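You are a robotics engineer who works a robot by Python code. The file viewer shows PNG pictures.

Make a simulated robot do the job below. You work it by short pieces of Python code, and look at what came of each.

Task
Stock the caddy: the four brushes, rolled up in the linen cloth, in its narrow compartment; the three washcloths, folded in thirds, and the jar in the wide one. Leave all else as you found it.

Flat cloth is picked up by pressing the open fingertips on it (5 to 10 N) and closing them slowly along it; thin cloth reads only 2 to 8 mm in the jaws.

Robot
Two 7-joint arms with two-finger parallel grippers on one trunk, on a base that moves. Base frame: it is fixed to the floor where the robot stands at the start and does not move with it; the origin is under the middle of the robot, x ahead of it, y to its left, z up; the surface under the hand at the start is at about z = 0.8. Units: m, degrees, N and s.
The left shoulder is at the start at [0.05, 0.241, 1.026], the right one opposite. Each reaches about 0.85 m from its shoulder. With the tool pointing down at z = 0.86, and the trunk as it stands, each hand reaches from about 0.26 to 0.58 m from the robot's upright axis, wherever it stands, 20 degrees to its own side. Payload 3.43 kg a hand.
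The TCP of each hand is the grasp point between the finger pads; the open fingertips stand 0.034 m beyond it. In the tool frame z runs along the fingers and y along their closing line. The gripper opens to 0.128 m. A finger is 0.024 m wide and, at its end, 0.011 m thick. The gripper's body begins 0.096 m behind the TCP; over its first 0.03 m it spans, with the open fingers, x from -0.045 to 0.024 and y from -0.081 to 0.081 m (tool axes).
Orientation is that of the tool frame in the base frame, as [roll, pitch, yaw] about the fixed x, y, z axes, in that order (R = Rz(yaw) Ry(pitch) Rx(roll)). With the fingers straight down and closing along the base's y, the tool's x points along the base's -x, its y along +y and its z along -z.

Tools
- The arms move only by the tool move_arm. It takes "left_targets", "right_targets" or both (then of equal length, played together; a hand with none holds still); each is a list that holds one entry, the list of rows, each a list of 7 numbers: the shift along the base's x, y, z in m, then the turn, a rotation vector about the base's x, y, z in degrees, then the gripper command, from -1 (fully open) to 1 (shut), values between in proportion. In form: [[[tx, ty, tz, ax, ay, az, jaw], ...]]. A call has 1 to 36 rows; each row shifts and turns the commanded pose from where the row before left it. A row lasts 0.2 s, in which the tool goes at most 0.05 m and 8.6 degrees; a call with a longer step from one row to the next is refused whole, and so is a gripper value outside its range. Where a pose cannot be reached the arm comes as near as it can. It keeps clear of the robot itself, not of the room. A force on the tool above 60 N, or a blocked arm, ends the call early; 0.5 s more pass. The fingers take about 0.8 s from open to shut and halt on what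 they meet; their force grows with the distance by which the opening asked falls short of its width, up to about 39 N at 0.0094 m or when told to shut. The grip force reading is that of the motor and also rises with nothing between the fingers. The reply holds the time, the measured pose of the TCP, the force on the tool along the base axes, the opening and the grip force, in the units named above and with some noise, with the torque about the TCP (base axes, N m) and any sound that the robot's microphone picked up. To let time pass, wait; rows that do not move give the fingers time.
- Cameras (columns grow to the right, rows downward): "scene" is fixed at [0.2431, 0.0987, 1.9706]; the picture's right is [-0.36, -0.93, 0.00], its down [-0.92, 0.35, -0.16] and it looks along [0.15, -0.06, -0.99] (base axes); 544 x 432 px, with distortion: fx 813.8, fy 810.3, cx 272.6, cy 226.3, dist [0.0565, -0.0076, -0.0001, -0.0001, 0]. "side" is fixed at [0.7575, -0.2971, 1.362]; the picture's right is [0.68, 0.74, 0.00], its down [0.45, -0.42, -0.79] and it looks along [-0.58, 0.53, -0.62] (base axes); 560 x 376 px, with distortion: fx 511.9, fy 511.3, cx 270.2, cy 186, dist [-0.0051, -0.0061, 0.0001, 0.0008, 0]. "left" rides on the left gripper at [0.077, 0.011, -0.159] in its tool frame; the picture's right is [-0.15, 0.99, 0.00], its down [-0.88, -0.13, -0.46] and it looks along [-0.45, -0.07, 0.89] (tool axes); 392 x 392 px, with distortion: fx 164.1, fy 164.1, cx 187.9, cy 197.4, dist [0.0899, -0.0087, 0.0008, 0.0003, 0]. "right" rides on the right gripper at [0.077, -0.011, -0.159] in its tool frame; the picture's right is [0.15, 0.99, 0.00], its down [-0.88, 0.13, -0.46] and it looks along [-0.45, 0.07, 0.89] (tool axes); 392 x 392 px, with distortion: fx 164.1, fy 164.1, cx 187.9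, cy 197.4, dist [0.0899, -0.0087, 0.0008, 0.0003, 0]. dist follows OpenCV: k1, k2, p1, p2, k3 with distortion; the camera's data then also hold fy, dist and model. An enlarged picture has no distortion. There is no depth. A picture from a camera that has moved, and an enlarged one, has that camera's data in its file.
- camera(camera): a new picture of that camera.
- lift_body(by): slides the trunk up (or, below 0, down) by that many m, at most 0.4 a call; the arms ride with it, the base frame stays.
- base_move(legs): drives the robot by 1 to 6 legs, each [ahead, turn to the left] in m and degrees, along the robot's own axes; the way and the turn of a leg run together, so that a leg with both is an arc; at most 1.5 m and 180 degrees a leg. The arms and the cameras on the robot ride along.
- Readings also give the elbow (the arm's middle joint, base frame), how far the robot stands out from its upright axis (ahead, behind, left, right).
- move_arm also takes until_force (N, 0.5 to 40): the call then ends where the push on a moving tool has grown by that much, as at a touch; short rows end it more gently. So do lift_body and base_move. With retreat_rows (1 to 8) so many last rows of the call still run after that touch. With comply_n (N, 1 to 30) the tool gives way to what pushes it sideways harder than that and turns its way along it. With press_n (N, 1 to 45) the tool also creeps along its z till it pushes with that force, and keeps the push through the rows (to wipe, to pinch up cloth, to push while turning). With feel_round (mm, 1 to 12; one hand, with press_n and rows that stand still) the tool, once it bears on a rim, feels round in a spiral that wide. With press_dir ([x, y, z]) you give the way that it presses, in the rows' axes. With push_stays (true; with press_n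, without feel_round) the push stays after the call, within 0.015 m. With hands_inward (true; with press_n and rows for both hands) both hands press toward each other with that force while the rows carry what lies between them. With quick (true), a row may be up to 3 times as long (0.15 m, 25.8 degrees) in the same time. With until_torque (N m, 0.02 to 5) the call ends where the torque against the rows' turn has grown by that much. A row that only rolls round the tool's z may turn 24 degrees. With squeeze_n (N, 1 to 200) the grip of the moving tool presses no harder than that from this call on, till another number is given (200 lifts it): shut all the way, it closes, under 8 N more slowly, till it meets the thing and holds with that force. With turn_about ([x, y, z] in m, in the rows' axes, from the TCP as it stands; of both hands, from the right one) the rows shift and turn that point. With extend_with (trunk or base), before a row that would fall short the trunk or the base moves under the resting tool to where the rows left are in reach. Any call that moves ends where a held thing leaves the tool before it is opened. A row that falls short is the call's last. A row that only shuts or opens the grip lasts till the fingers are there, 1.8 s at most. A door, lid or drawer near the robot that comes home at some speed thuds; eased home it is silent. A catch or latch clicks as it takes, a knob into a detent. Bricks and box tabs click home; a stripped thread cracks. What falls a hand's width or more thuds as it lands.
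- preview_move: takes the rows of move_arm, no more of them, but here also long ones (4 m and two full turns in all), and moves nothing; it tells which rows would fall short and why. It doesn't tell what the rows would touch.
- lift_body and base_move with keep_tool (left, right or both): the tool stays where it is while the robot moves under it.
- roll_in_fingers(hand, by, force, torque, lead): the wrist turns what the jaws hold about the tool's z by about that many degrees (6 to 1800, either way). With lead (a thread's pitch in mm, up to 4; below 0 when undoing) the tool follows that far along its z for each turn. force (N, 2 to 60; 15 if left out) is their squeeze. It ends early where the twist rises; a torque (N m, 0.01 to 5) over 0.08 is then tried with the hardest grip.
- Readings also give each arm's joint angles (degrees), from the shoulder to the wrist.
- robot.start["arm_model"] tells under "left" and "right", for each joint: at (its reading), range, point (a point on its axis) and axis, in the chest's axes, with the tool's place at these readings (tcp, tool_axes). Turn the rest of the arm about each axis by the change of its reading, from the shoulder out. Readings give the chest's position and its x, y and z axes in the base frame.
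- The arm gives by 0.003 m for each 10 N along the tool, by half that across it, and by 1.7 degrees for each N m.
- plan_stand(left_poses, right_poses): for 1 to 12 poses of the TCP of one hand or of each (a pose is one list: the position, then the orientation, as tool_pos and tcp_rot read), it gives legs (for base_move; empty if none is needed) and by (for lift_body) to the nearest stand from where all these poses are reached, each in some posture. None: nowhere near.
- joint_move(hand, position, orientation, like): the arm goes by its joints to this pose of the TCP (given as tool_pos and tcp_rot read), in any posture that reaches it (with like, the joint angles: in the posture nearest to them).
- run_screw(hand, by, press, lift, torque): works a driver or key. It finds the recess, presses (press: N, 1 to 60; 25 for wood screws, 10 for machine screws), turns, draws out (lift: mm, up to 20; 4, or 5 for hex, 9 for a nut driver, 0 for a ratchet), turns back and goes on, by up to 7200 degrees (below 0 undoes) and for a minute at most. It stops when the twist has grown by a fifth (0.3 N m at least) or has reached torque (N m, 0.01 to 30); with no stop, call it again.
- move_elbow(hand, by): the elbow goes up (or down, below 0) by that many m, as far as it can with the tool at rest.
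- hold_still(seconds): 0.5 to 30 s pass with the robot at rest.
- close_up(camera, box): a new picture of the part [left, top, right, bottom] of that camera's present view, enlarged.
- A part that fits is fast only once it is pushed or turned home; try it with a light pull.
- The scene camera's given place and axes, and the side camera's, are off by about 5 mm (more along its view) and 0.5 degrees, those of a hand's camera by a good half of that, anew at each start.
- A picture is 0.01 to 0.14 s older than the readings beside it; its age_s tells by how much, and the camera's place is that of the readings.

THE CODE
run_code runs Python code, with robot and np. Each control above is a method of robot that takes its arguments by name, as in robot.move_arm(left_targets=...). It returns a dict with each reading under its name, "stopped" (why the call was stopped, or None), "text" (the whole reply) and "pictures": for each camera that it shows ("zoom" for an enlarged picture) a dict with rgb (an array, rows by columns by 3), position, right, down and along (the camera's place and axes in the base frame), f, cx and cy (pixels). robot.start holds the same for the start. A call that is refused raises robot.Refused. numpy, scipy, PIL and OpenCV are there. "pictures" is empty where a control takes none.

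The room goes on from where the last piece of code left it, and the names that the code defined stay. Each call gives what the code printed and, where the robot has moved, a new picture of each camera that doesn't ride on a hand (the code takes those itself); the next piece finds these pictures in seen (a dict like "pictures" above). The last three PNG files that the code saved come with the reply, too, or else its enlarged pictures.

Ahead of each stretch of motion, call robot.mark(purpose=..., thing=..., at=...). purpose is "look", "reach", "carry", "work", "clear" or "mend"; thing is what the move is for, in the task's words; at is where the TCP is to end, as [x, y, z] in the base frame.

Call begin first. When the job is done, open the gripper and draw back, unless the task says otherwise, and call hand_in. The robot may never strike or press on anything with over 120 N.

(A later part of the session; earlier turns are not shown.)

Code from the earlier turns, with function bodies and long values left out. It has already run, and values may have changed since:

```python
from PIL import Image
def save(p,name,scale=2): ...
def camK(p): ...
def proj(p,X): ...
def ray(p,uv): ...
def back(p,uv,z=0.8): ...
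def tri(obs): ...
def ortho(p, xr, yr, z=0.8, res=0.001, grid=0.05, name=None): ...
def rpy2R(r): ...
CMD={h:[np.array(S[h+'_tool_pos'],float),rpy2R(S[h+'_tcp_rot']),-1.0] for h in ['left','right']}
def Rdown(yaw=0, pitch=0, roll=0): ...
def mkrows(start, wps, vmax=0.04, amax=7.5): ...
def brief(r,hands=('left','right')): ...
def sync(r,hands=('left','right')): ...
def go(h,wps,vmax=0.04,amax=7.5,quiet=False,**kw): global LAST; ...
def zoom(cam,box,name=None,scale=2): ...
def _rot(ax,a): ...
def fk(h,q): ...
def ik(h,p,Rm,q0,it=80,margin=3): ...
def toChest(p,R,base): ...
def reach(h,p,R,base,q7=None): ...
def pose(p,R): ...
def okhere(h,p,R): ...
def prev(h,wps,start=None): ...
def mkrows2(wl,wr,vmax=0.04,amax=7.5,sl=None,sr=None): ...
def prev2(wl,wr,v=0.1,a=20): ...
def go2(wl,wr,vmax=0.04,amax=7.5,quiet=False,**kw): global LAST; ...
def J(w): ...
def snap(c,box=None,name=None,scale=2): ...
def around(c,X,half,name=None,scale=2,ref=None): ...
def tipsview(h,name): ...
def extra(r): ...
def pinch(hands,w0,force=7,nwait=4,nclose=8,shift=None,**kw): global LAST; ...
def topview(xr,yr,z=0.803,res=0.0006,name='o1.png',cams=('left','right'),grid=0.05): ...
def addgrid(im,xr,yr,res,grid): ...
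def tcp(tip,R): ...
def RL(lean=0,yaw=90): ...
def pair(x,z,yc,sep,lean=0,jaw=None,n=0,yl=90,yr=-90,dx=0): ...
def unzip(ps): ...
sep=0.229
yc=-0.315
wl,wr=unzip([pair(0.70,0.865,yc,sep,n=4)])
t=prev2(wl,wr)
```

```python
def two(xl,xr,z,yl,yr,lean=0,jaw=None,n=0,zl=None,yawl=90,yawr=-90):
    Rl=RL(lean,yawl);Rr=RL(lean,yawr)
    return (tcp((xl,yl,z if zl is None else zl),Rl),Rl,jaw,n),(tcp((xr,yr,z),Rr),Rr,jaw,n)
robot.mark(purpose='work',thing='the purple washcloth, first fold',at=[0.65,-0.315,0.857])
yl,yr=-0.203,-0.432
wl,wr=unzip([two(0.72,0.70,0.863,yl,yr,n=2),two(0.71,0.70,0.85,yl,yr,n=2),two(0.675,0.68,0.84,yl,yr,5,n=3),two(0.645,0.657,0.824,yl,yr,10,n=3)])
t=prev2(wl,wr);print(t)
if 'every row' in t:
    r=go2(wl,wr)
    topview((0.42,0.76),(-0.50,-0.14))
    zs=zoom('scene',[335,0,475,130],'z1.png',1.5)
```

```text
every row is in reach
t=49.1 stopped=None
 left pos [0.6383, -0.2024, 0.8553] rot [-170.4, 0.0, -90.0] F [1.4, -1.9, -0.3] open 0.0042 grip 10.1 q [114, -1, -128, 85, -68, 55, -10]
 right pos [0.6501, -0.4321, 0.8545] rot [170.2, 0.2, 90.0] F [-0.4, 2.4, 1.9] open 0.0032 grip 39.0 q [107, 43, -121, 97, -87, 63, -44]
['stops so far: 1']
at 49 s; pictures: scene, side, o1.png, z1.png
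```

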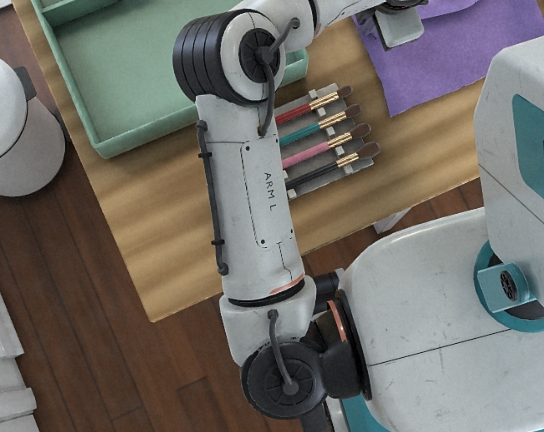

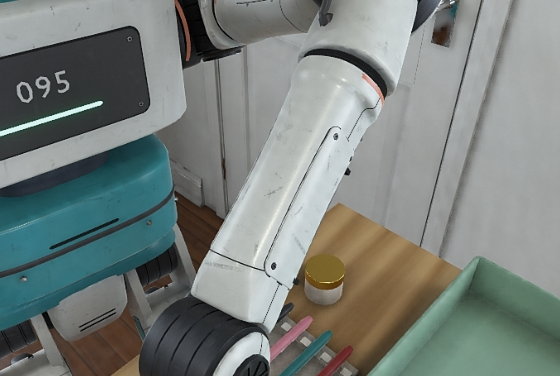

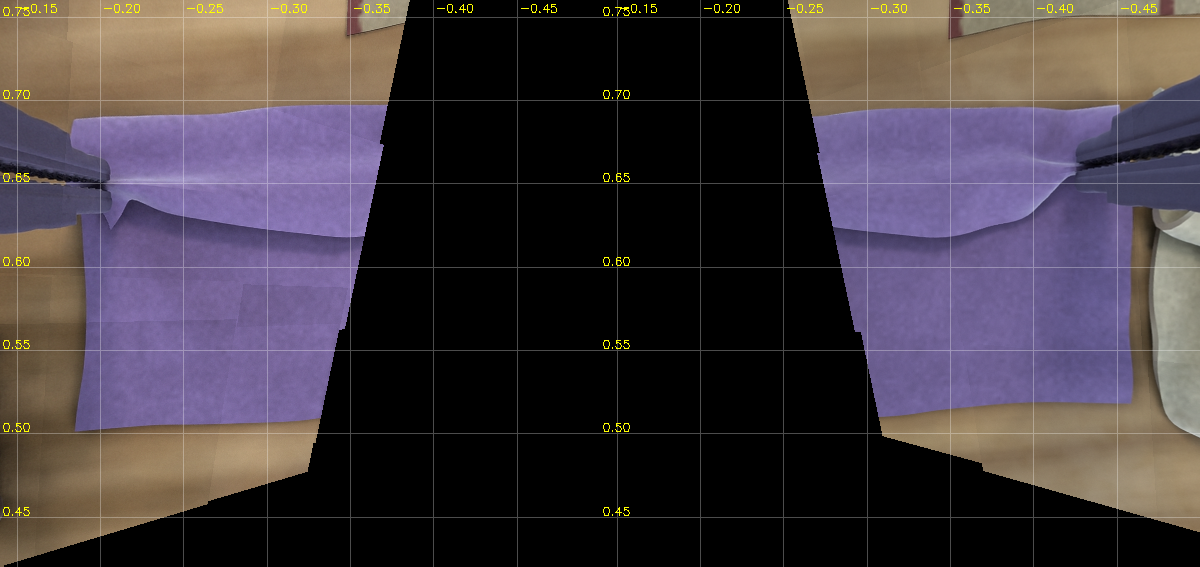

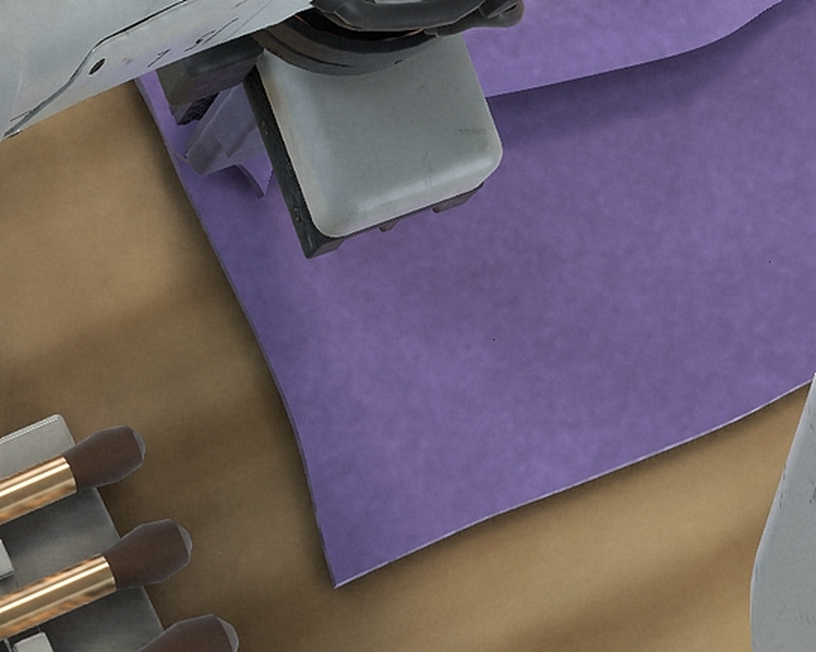

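```python
robot.mark(purpose='reach',thing='the purple washcloth, its near edge',at=[0.53,-0.32,0.838])
wl,wr=unzip([two(0.640,0.652,0.821,yl,yr,10,jaw=1,n=1),two(0.639,0.651,0.821,yl,yr,10,jaw=J(0.032),n=3),two(0.63,0.642,0.86,yl,yr,5,n=2),two(0.56,0.575,0.865,yl,-0.44,0,n=3),two(0.525,0.542,0.845,-0.201,-0.444,0,n=2)])
r=go2(wl,wr)
topview((0.44,0.74),(-0.50,-0.14))
```

```text
t=52.1 stopped=None
 left pos [0.5243, -0.1998, 0.8761] rot [179.8, 0.0, -90.0] F [0.6, -0.2, -0.8] open 0.0321 grip 0.1 q [119, 2, -122, 102, -63, 57, -1]
 right pos [0.5415, -0.4447, 0.8757] rot [180.0, 0.4, 90.1] F [0.6, 2.8, -1.5] open 0.0322 grip 0.0 q [114, 54, -122, 114, -82, 74, -41]
['stops so far: 1']
at 52 s; pictures: scene, side, o1.png
```

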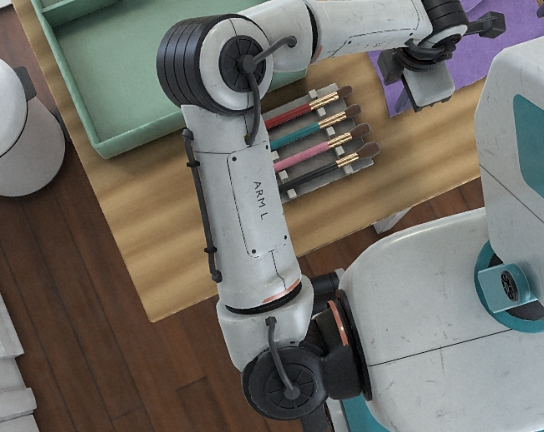

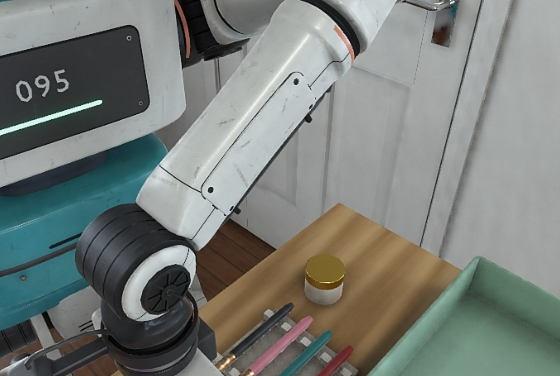

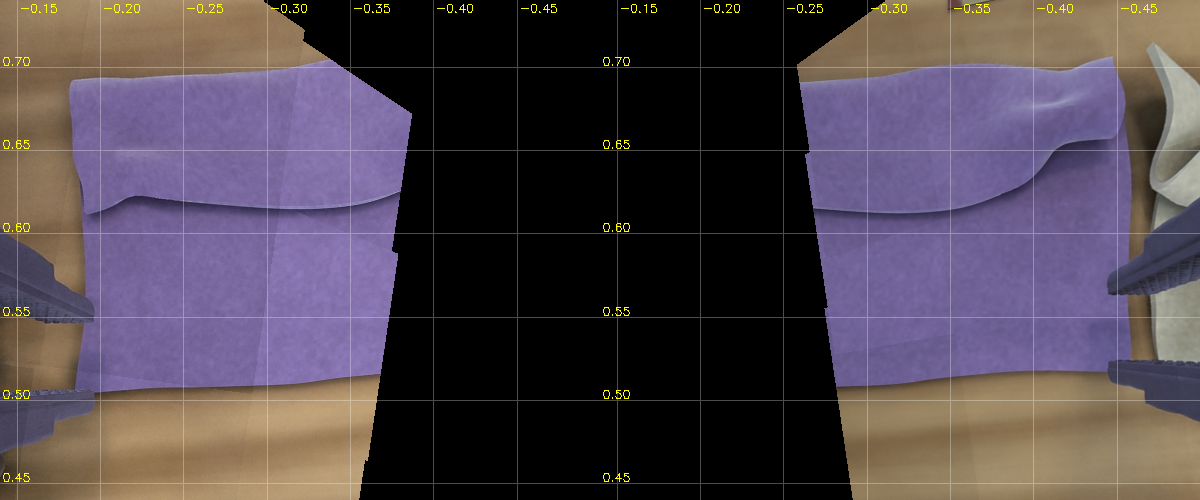

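```python
zr=around('right',(0.66,-0.42,0.815),35,'z3.png')
zl=around('left',(0.65,-0.22,0.815),35,'z1.png')
```

```text
at 52 s; pictures: z3.png, z1.png
```

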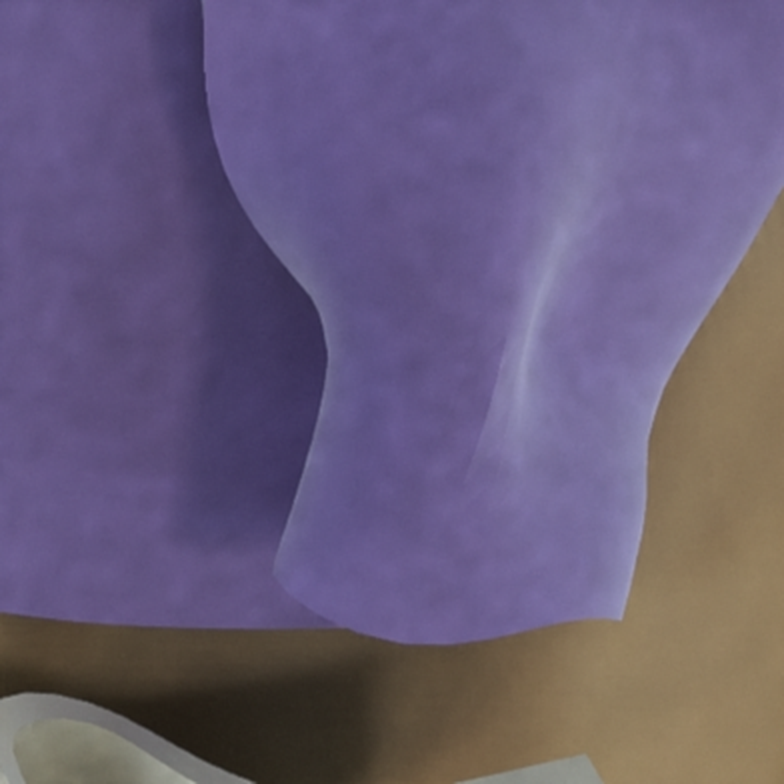

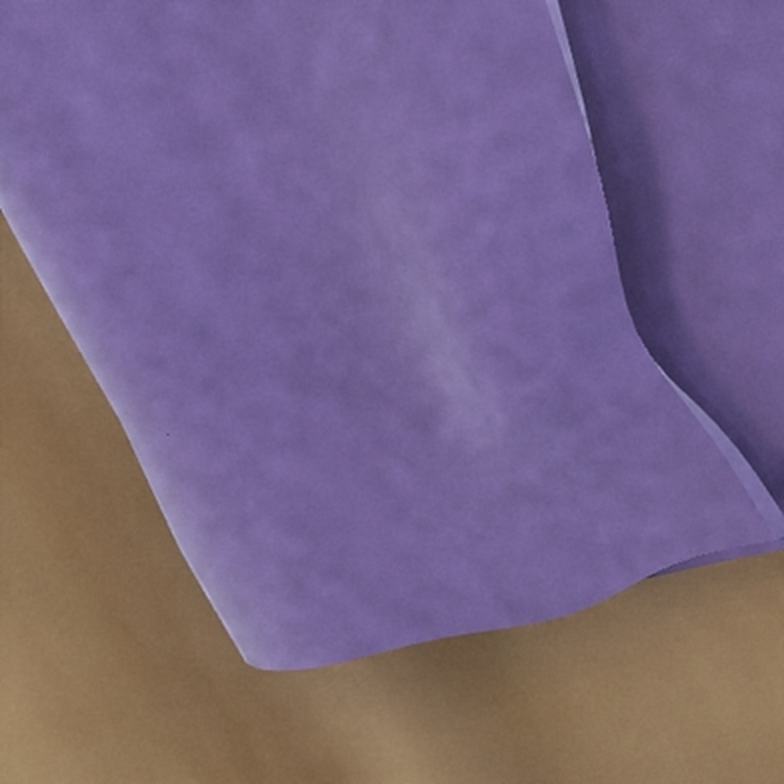

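```python
wl=[((0.526,-0.201,0.8405),Rdown(90),J(0.030))];wr=[((0.539,-0.442,0.8405),Rdown(-90),J(0.030))]
r=go2(wl,wr,vmax=0.02)
r=pinch(['left','right'],0.030,force=6,nwait=2,nclose=3,shift={'left':(0.012,0,0),'right':(0.012,0,0)},squeeze_n=12)
zl=around('left',(0.54,-0.21,0.8),45);zr=around('right',(0.55,-0.43,0.8),45)
def both(a,b,name,scale=2):
    im=np.hstack([np.asarray(a['rgb']),np.asarray(b['rgb'])]).astype(np.uint8)
    Image.fromarray(im).resize((int(im.shape[1]*scale),int(im.shape[0]*scale)),Image.LANCZOS).save(name)
both(zl,zr,'z1.png',1.7)
```

```text
t=53.1 stopped=None
 left pos [0.5253, -0.2, 0.8383] rot [179.8, 0.0, -90.1] F [0.5, -2.0, 2.1] open 0.0291 grip 0.1 q [116, -1, -126, 100, -65, 53, 0]
 right pos [0.5388, -0.4427, 0.8381] rot [179.9, 0.5, 90.1] F [-1.0, 0.8, 4.5] open 0.0293 grip 0.0 q [110, 53, -125, 114, -86, 68, -40]
['stops so far: 1']
t=55.7 stopped=None
 left pos [0.5374, -0.2002, 0.8378] rot [179.6, -0.1, -89.8] F [1.5, 0.3, 4.8] open 0.0000 grip 16.2 q [114, 0, -126, 98, -65, 54, -3]
 right pos [0.5508, -0.4419, 0.838] rot [179.7, 0.2, 90.3] F [-2.0, -0.6, 5.5] open 0.0118 grip 10.9 q [109, 51, -124, 111, -85, 68, -41]
at 56 s; pictures: scene, side, z1.png
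```

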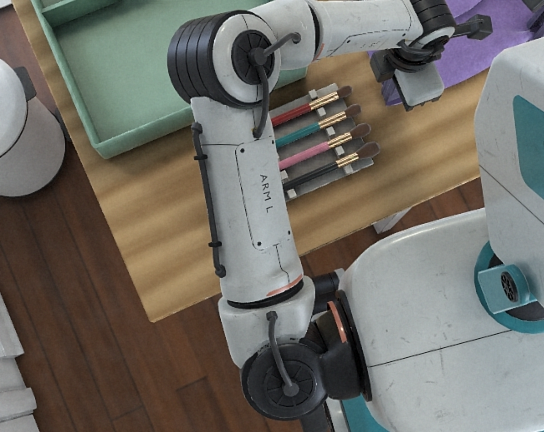

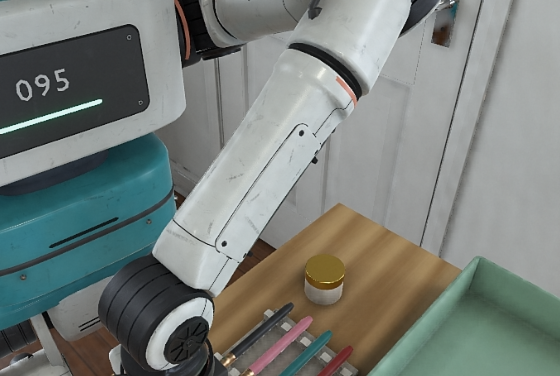

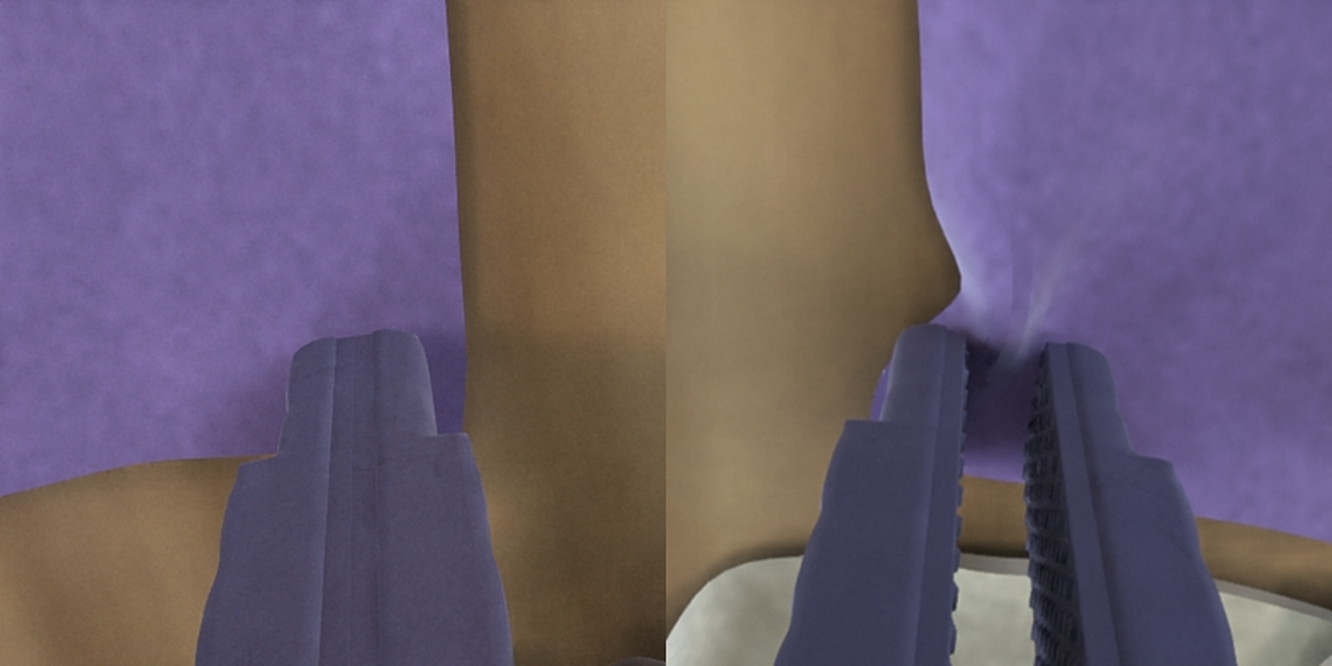

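```python
topview((0.44,0.74),(-0.50,-0.14))
zs=zoom('scene',[335,0,475,130],'z1.png',1.5)
```

```text
at 56 s; pictures: o1.png, z1.png
```

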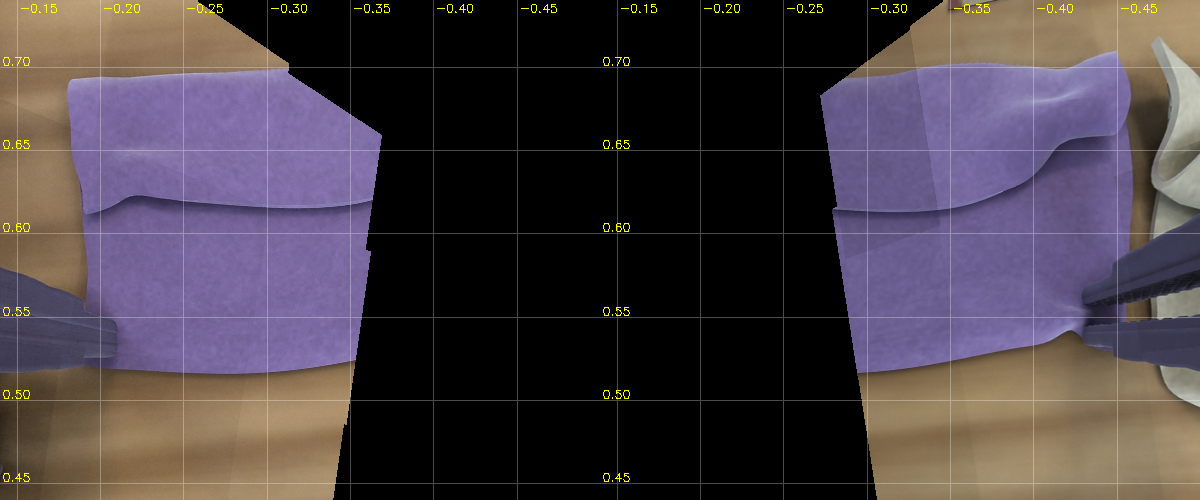

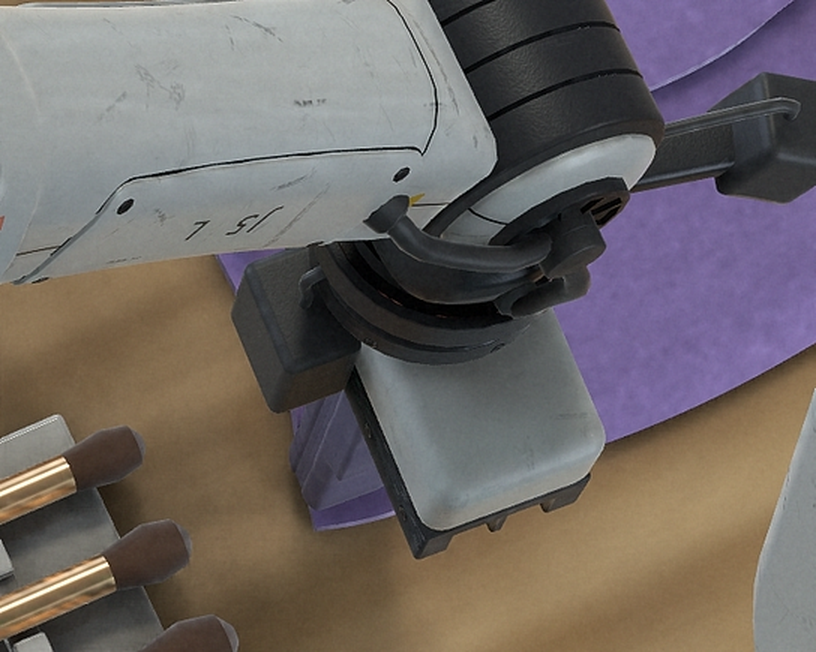

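```python
robot.mark(purpose='mend',thing='the purple washcloth, its near left corner',at=[0.547,-0.204,0.838])
r=go('left',[((0.540,-0.202,0.847),Rdown(90),1),((0.547,-0.204,0.847),None,J(0.037),2),((0.547,-0.204,0.8405),None,None)],squeeze_n=22)
rowsL=[[0,0,0,0,0,0,J(0.037)]]*3+[[0,0,0,0,0,0,J(w)] for w in (0.031,0.025,0.019,0.013,0.0)]
rowsR=[[0,0,0,0,0,0,1.0]]*8
r=robot.move_arm(left_targets=[rowsL],right_targets=[rowsR],press_n=7,squeeze_n=22)
sync(r);CMD['left'][2]=1.0;LAST=r;brief(r);extra(r)
zl=around('left',(0.54,-0.21,0.8),45);zr=around('right',(0.55,-0.43,0.8),45)
both(zl,zr,'z1.png',1.7)
```

```text
t=57.1 stopped=None
 left pos [0.5466, -0.2037, 0.8388] rot [-179.8, 0.1, -90.3] F [1.1, -0.8, 2.1] open 0.0371 grip 0.0 q [114, -1, -126, 96, -65, 55, -4]
t=59.6 stopped=None
 left pos [0.5464, -0.2041, 0.8377] rot [179.9, -0.1, -90.2] F [0.4, -2.1, 7.2] open 0.0101 grip 16.0 q [114, 0, -126, 96, -65, 55, -4]
 right pos [0.5511, -0.4418, 0.8379] rot [180.0, 0.3, 90.4] F [-2.3, 0.4, 7.4] open 0.0101 grip 21.0 q [109, 51, -124, 110, -85, 68, -41]
at 60 s; pictures: scene, side, z1.png
```

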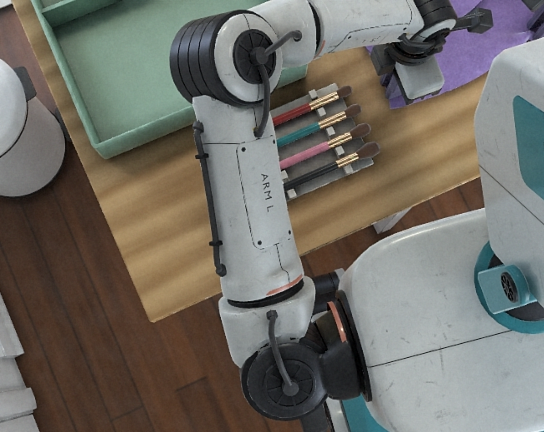

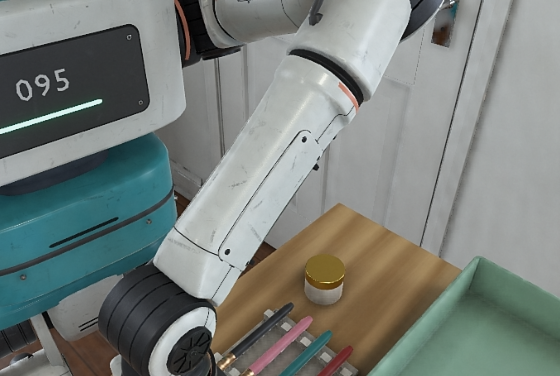

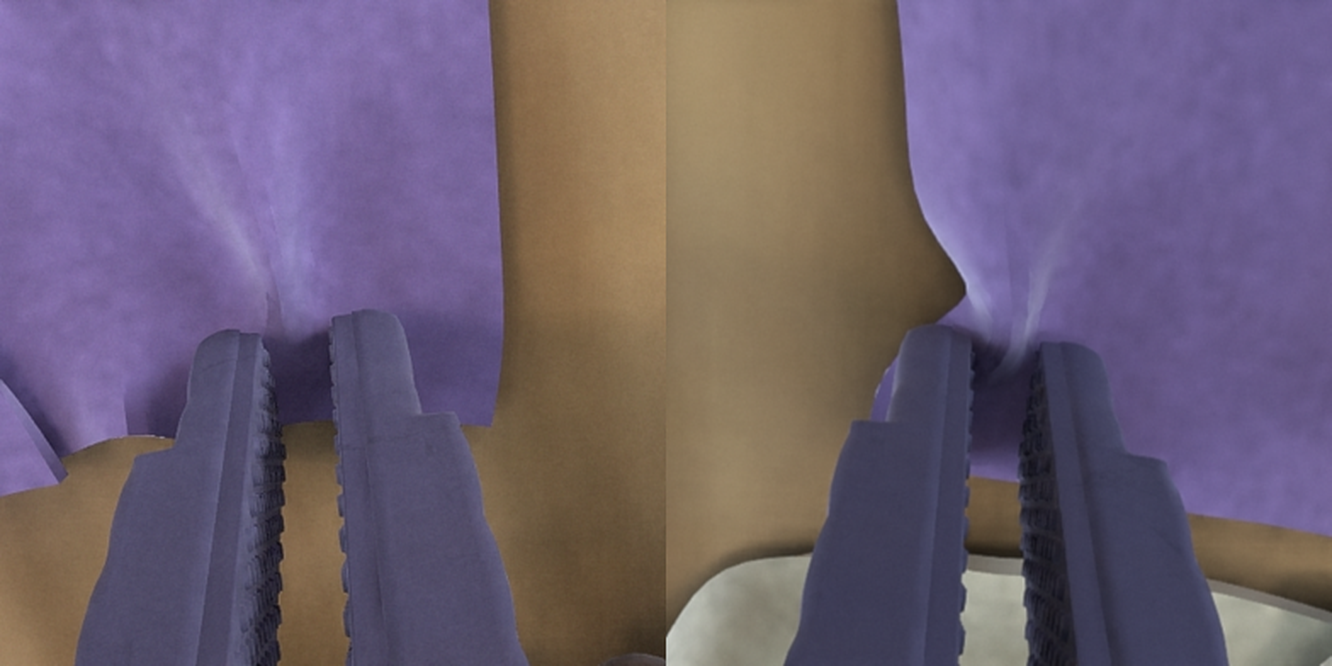

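```python
robot.mark(purpose='work',thing='the purple washcloth, second fold',at=[0.655,-0.32,0.862])
wl,wr=unzip([two(0.552,0.557,0.828,-0.204,-0.440,0,jaw=1,n=4)])
r=go2(wl,wr)
zl=around('left',(0.55,-0.21,0.82),50);zr=around('right',(0.555,-0.43,0.82),50)
both(zl,zr,'z1.png',1.7)
topview((0.44,0.74),(-0.50,-0.14))
```

```text
t=60.7 stopped=None
 left pos [0.5529, -0.2037, 0.8591] rot [-179.9, 0.0, -90.2] F [-0.1, 0.0, -1.1] open 0.0081 grip 21.4 q [116, 1, -124, 95, -63, 57, -6]
 right pos [0.5561, -0.4401, 0.8582] rot [-180.0, 0.3, 90.0] F [-0.8, 2.0, -2.6] open 0.0099 grip 20.4 q [111, 51, -123, 110, -83, 71, -42]
['stops so far: 1']
at 61 s; pictures: scene, side, z1.png, o1.png
```

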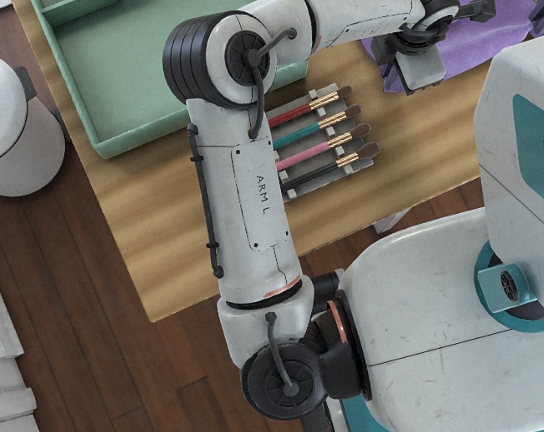

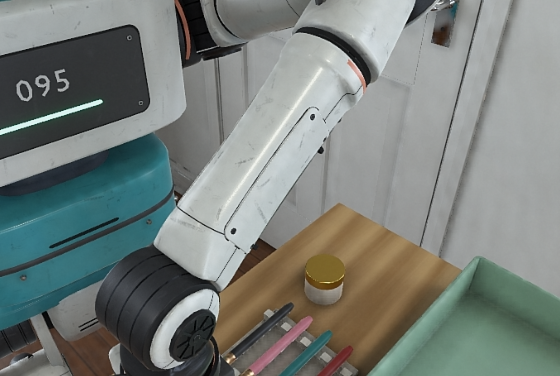

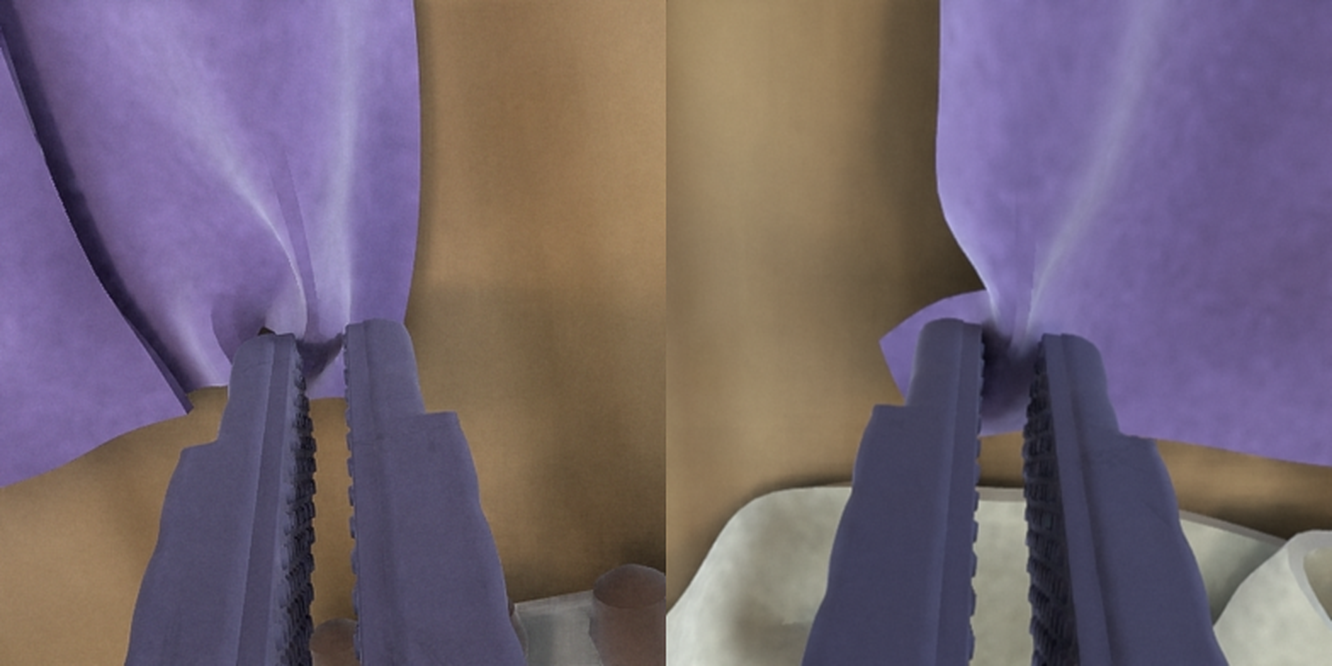

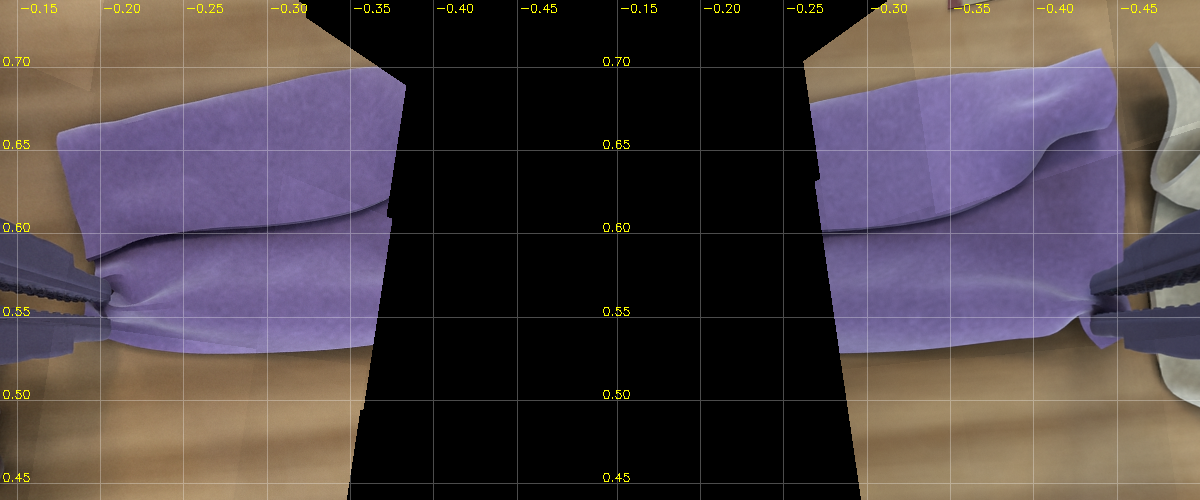

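```python
wl,wr=unzip([two(0.565,0.58,0.85,-0.201,-0.437,-6,n=2,yawl=94,yawr=-86),two(0.59,0.615,0.858,-0.197,-0.433,-14,n=2,yawl=97,yawr=-83),two(0.612,0.648,0.85,-0.194,-0.429,-20,n=2,yawl=97,yawr=-83),two(0.624,0.664,0.836,-0.192,-0.427,-24,n=2,yawl=97,yawr=-83)])
t=prev2(wl,wr);print(t)
if 'every row' in t:
    r=go2(wl,wr)
    zl=around('left',(0.62,-0.21,0.82),50);zr=around('right',(0.66,-0.42,0.82),50)
    both(zl,zr,'z1.png',1.7)
    topview((0.48,0.76),(-0.50,-0.14),z=0.815)
```

```text
every row is in reach
t=62.6 stopped=stopped in row 7 (left hand): the held thing left the tool; the commanded pose is now the measured one
 left pos [0.6241, -0.1941, 0.8783] rot [160.4, 2.7, -83.3] F [1.0, -0.1, 1.3] open 0.0000 grip 30.5 q [102, -1, -119, 56, -47, 85, -30]
 right pos [0.6584, -0.4292, 0.877] rot [-160.3, -2.2, 96.4] F [0.7, 1.2, -0.3] open 0.0032 grip 22.6 q [98, 22, -116, 54, -63, 95, -76]
['stops so far: 1', 'stopped in row 7 (left hand): the held thing left the tool; the commanded pose is now the measured one']
at 63 s; pictures: scene, side, z1.png, o1.png
```

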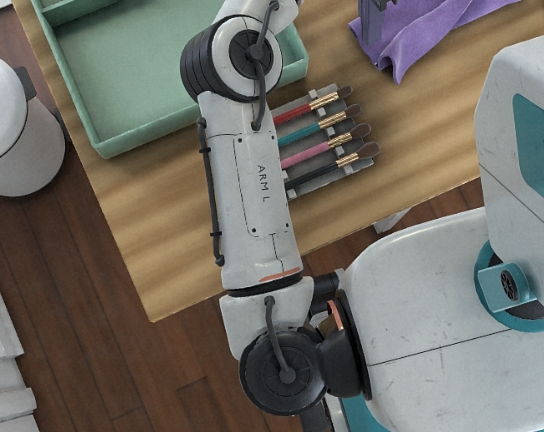

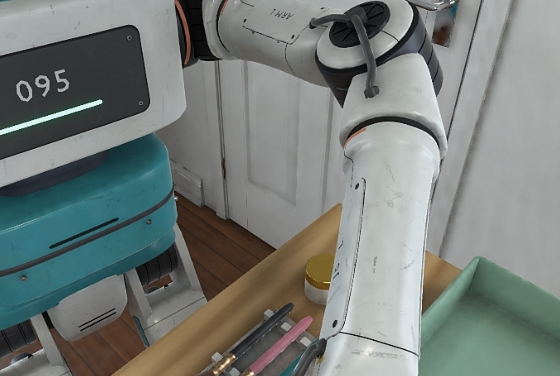

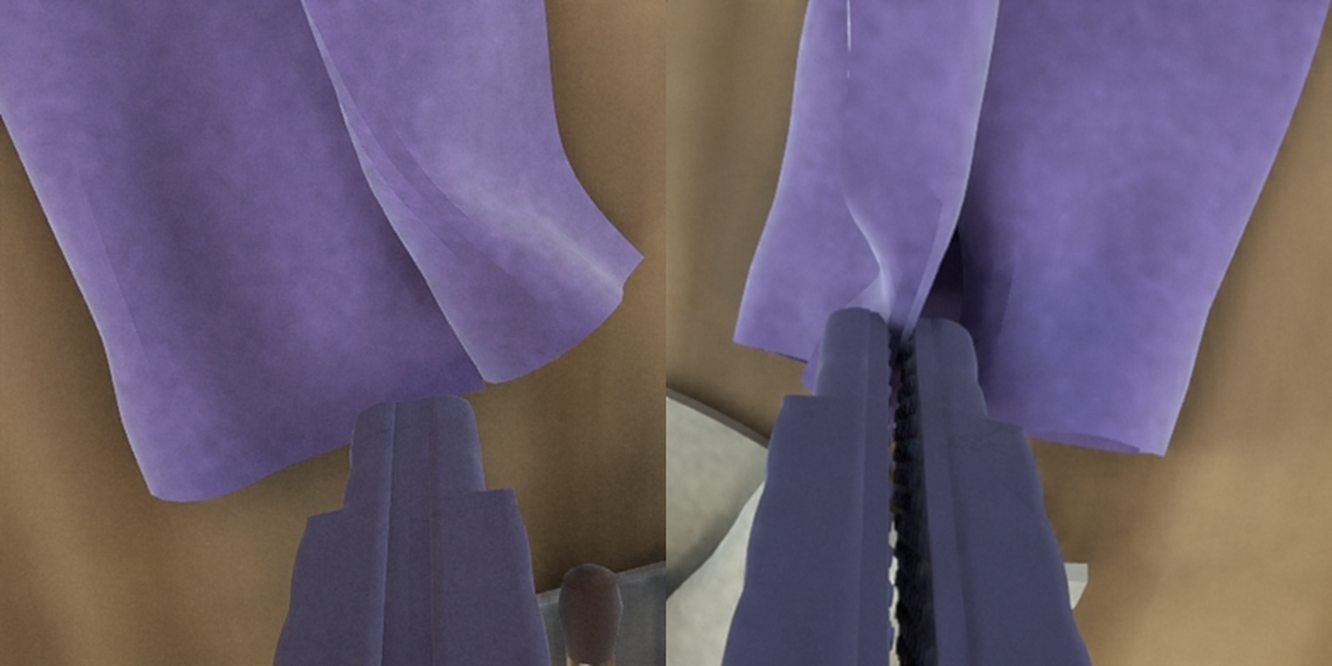

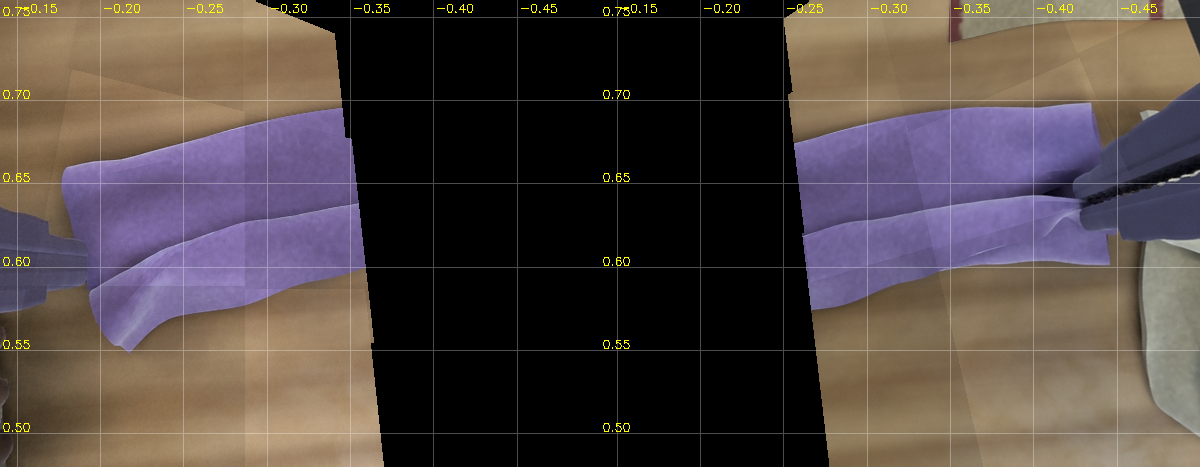

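```python
zs=zoom('scene',[345,0,465,100],'z1.png',2)
zs2=zoom('scene',[420,0,540,100],'z2.png',1.5)
zl=around('left',(0.59,-0.26,0.82),60,'z3.png')
```

```text
at 63 s; pictures: z1.png, z2.png, z3.png
```

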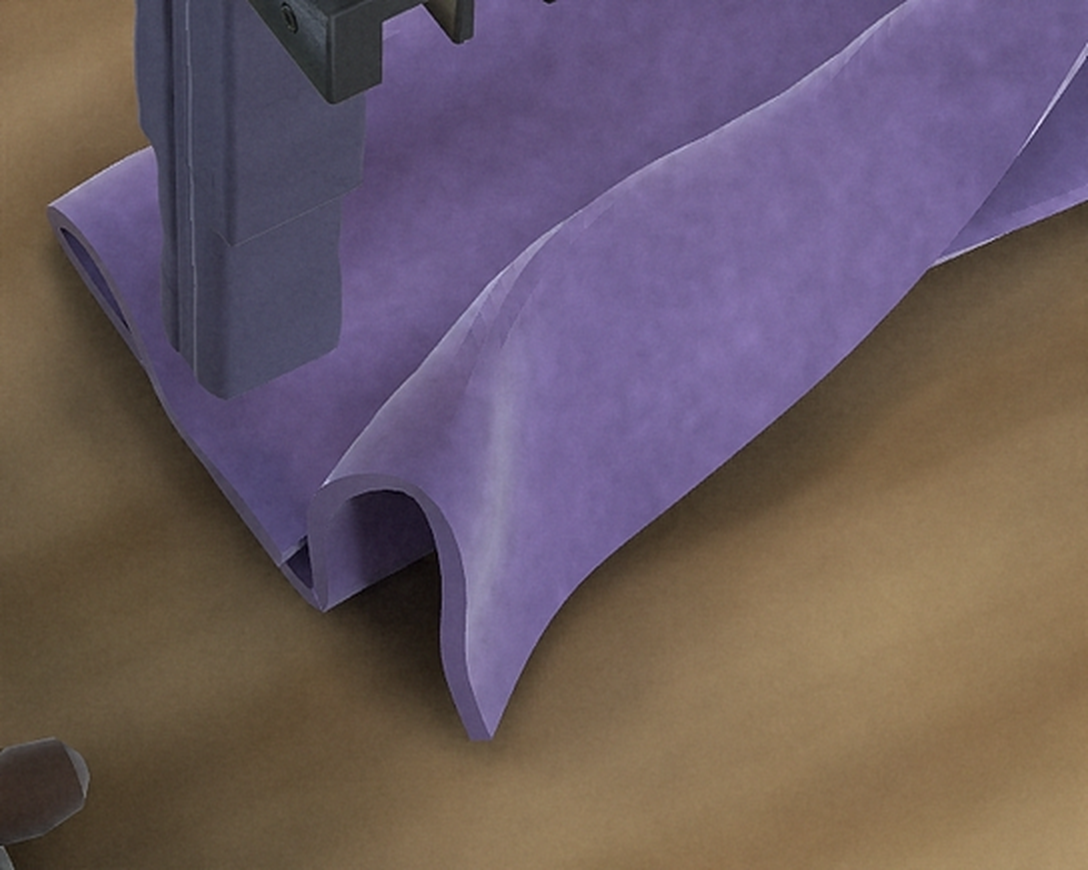

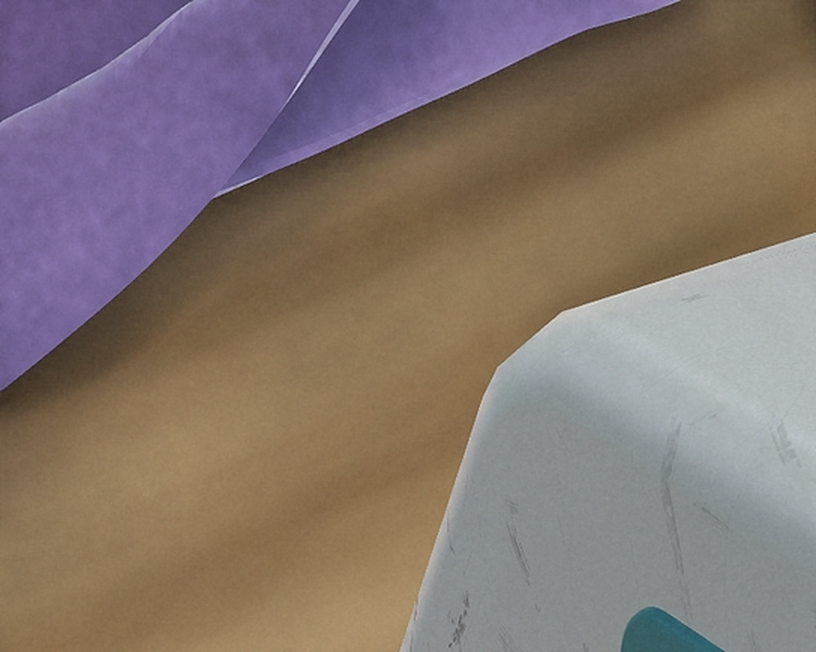

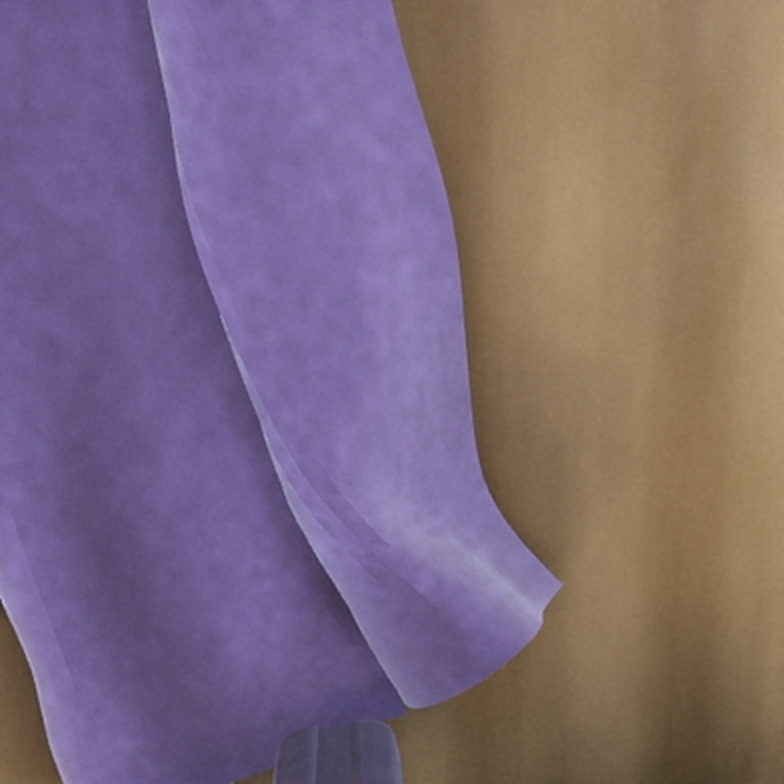

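```python
robot.mark(purpose='mend',thing='the purple washcloth, its near left corner',at=[0.525,-0.215,0.875])
CMD['left'][2]=1.0;CMD['right'][2]=1.0
ps=[two(0.60,0.61,0.855,-0.197,-0.434,-12,n=2,zl=0.865,yawl=97,yawr=-83),two(0.56,0.565,0.835,-0.205,-0.440,-2,n=3,zl=0.865,yawl=97,yawr=-83),two(0.525,0.552,0.812,-0.212,-0.442,3.5,n=2,zl=0.85,yawl=97,yawr=-83)]
wl,wr=unzip(ps)
wl=[(w[0],w[1],J(0.034),w[3]) for w in wl]
r=go2(wl,wr)
zs=zoom('scene',[345,20,465,120],'z1.png',1.5)
topview((0.46,0.74),(-0.50,-0.14),z=0.805)
```

```text
t=64.8 stopped=None
 left pos [0.5225, -0.2112, 0.8839] rot [-176.5, -0.5, -83.0] F [0.3, -0.8, -1.5] open 0.0341 grip 0.1 q [122, -1, -123, 103, -63, 55, 9]
 right pos [0.5499, -0.4415, 0.8478] rot [176.2, 0.3, 97.2] F [-1.8, 1.0, 4.8] open 0.0031 grip 22.5 q [110, 54, -123, 115, -89, 68, -46]
['stops so far: 1']
at 65 s; pictures: scene, side, z1.png, o1.png
```

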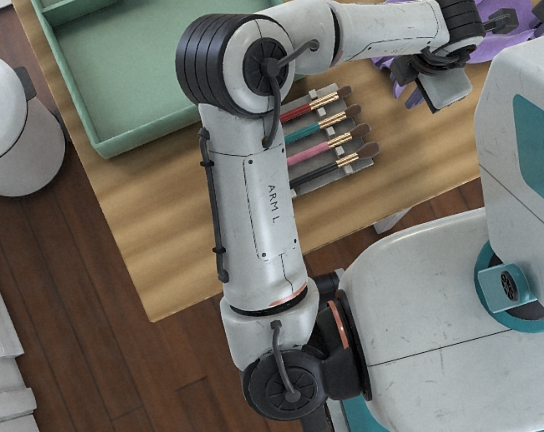

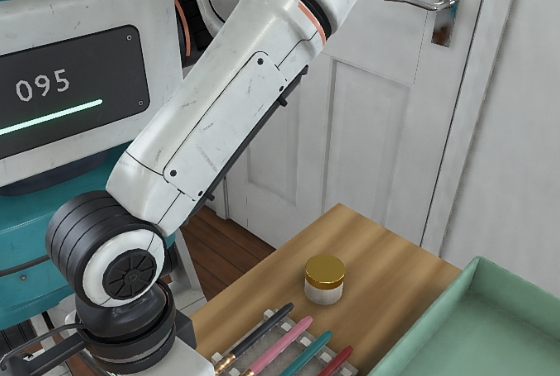

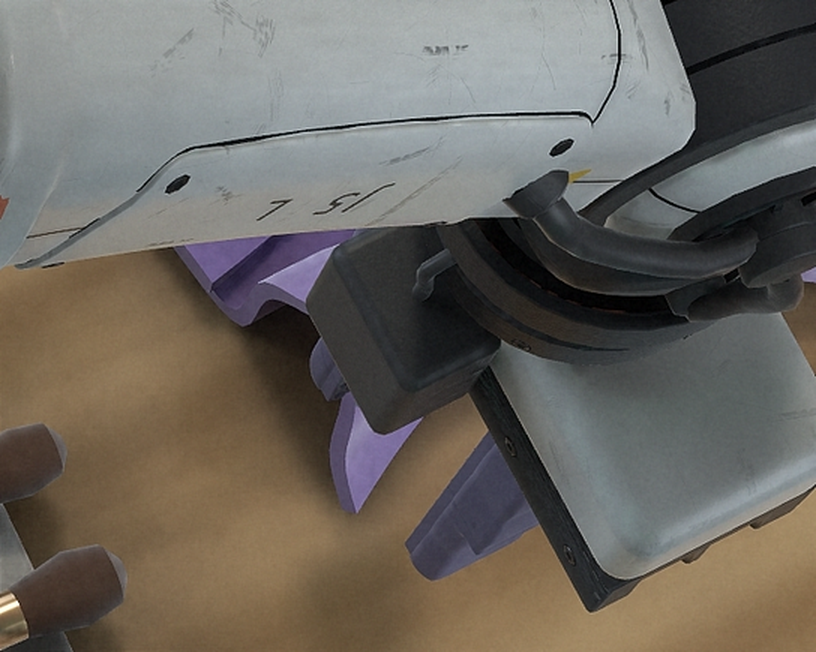

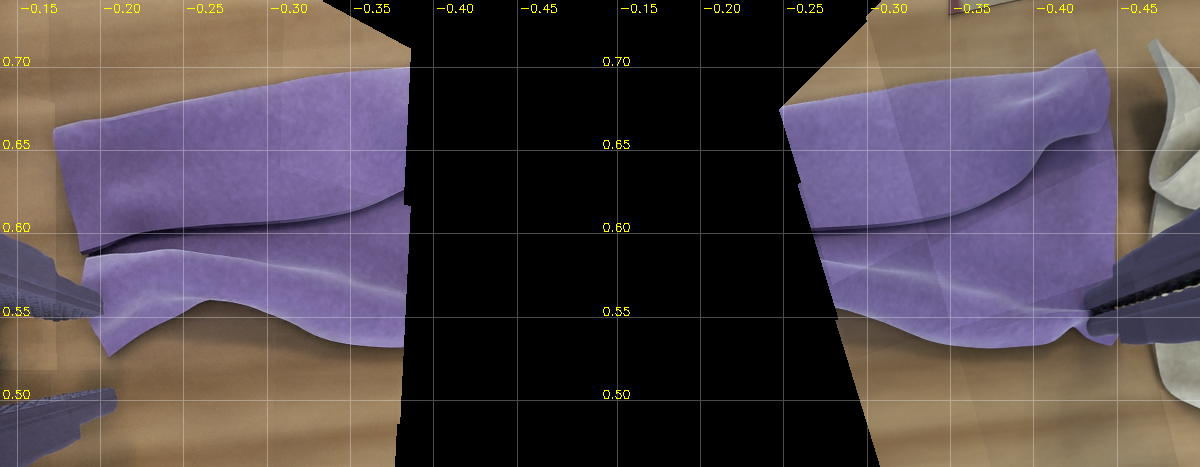

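```python
zl=around('left',(0.555,-0.24,0.81),45,'z3.png')
zs=zoom('scene',[365,50,435,120],'z1.png',1.5)
zr=around('right',(0.555,-0.33,0.81),55,'z2.png')
```

```text
at 65 s; pictures: z3.png, z1.png, z2.png
```

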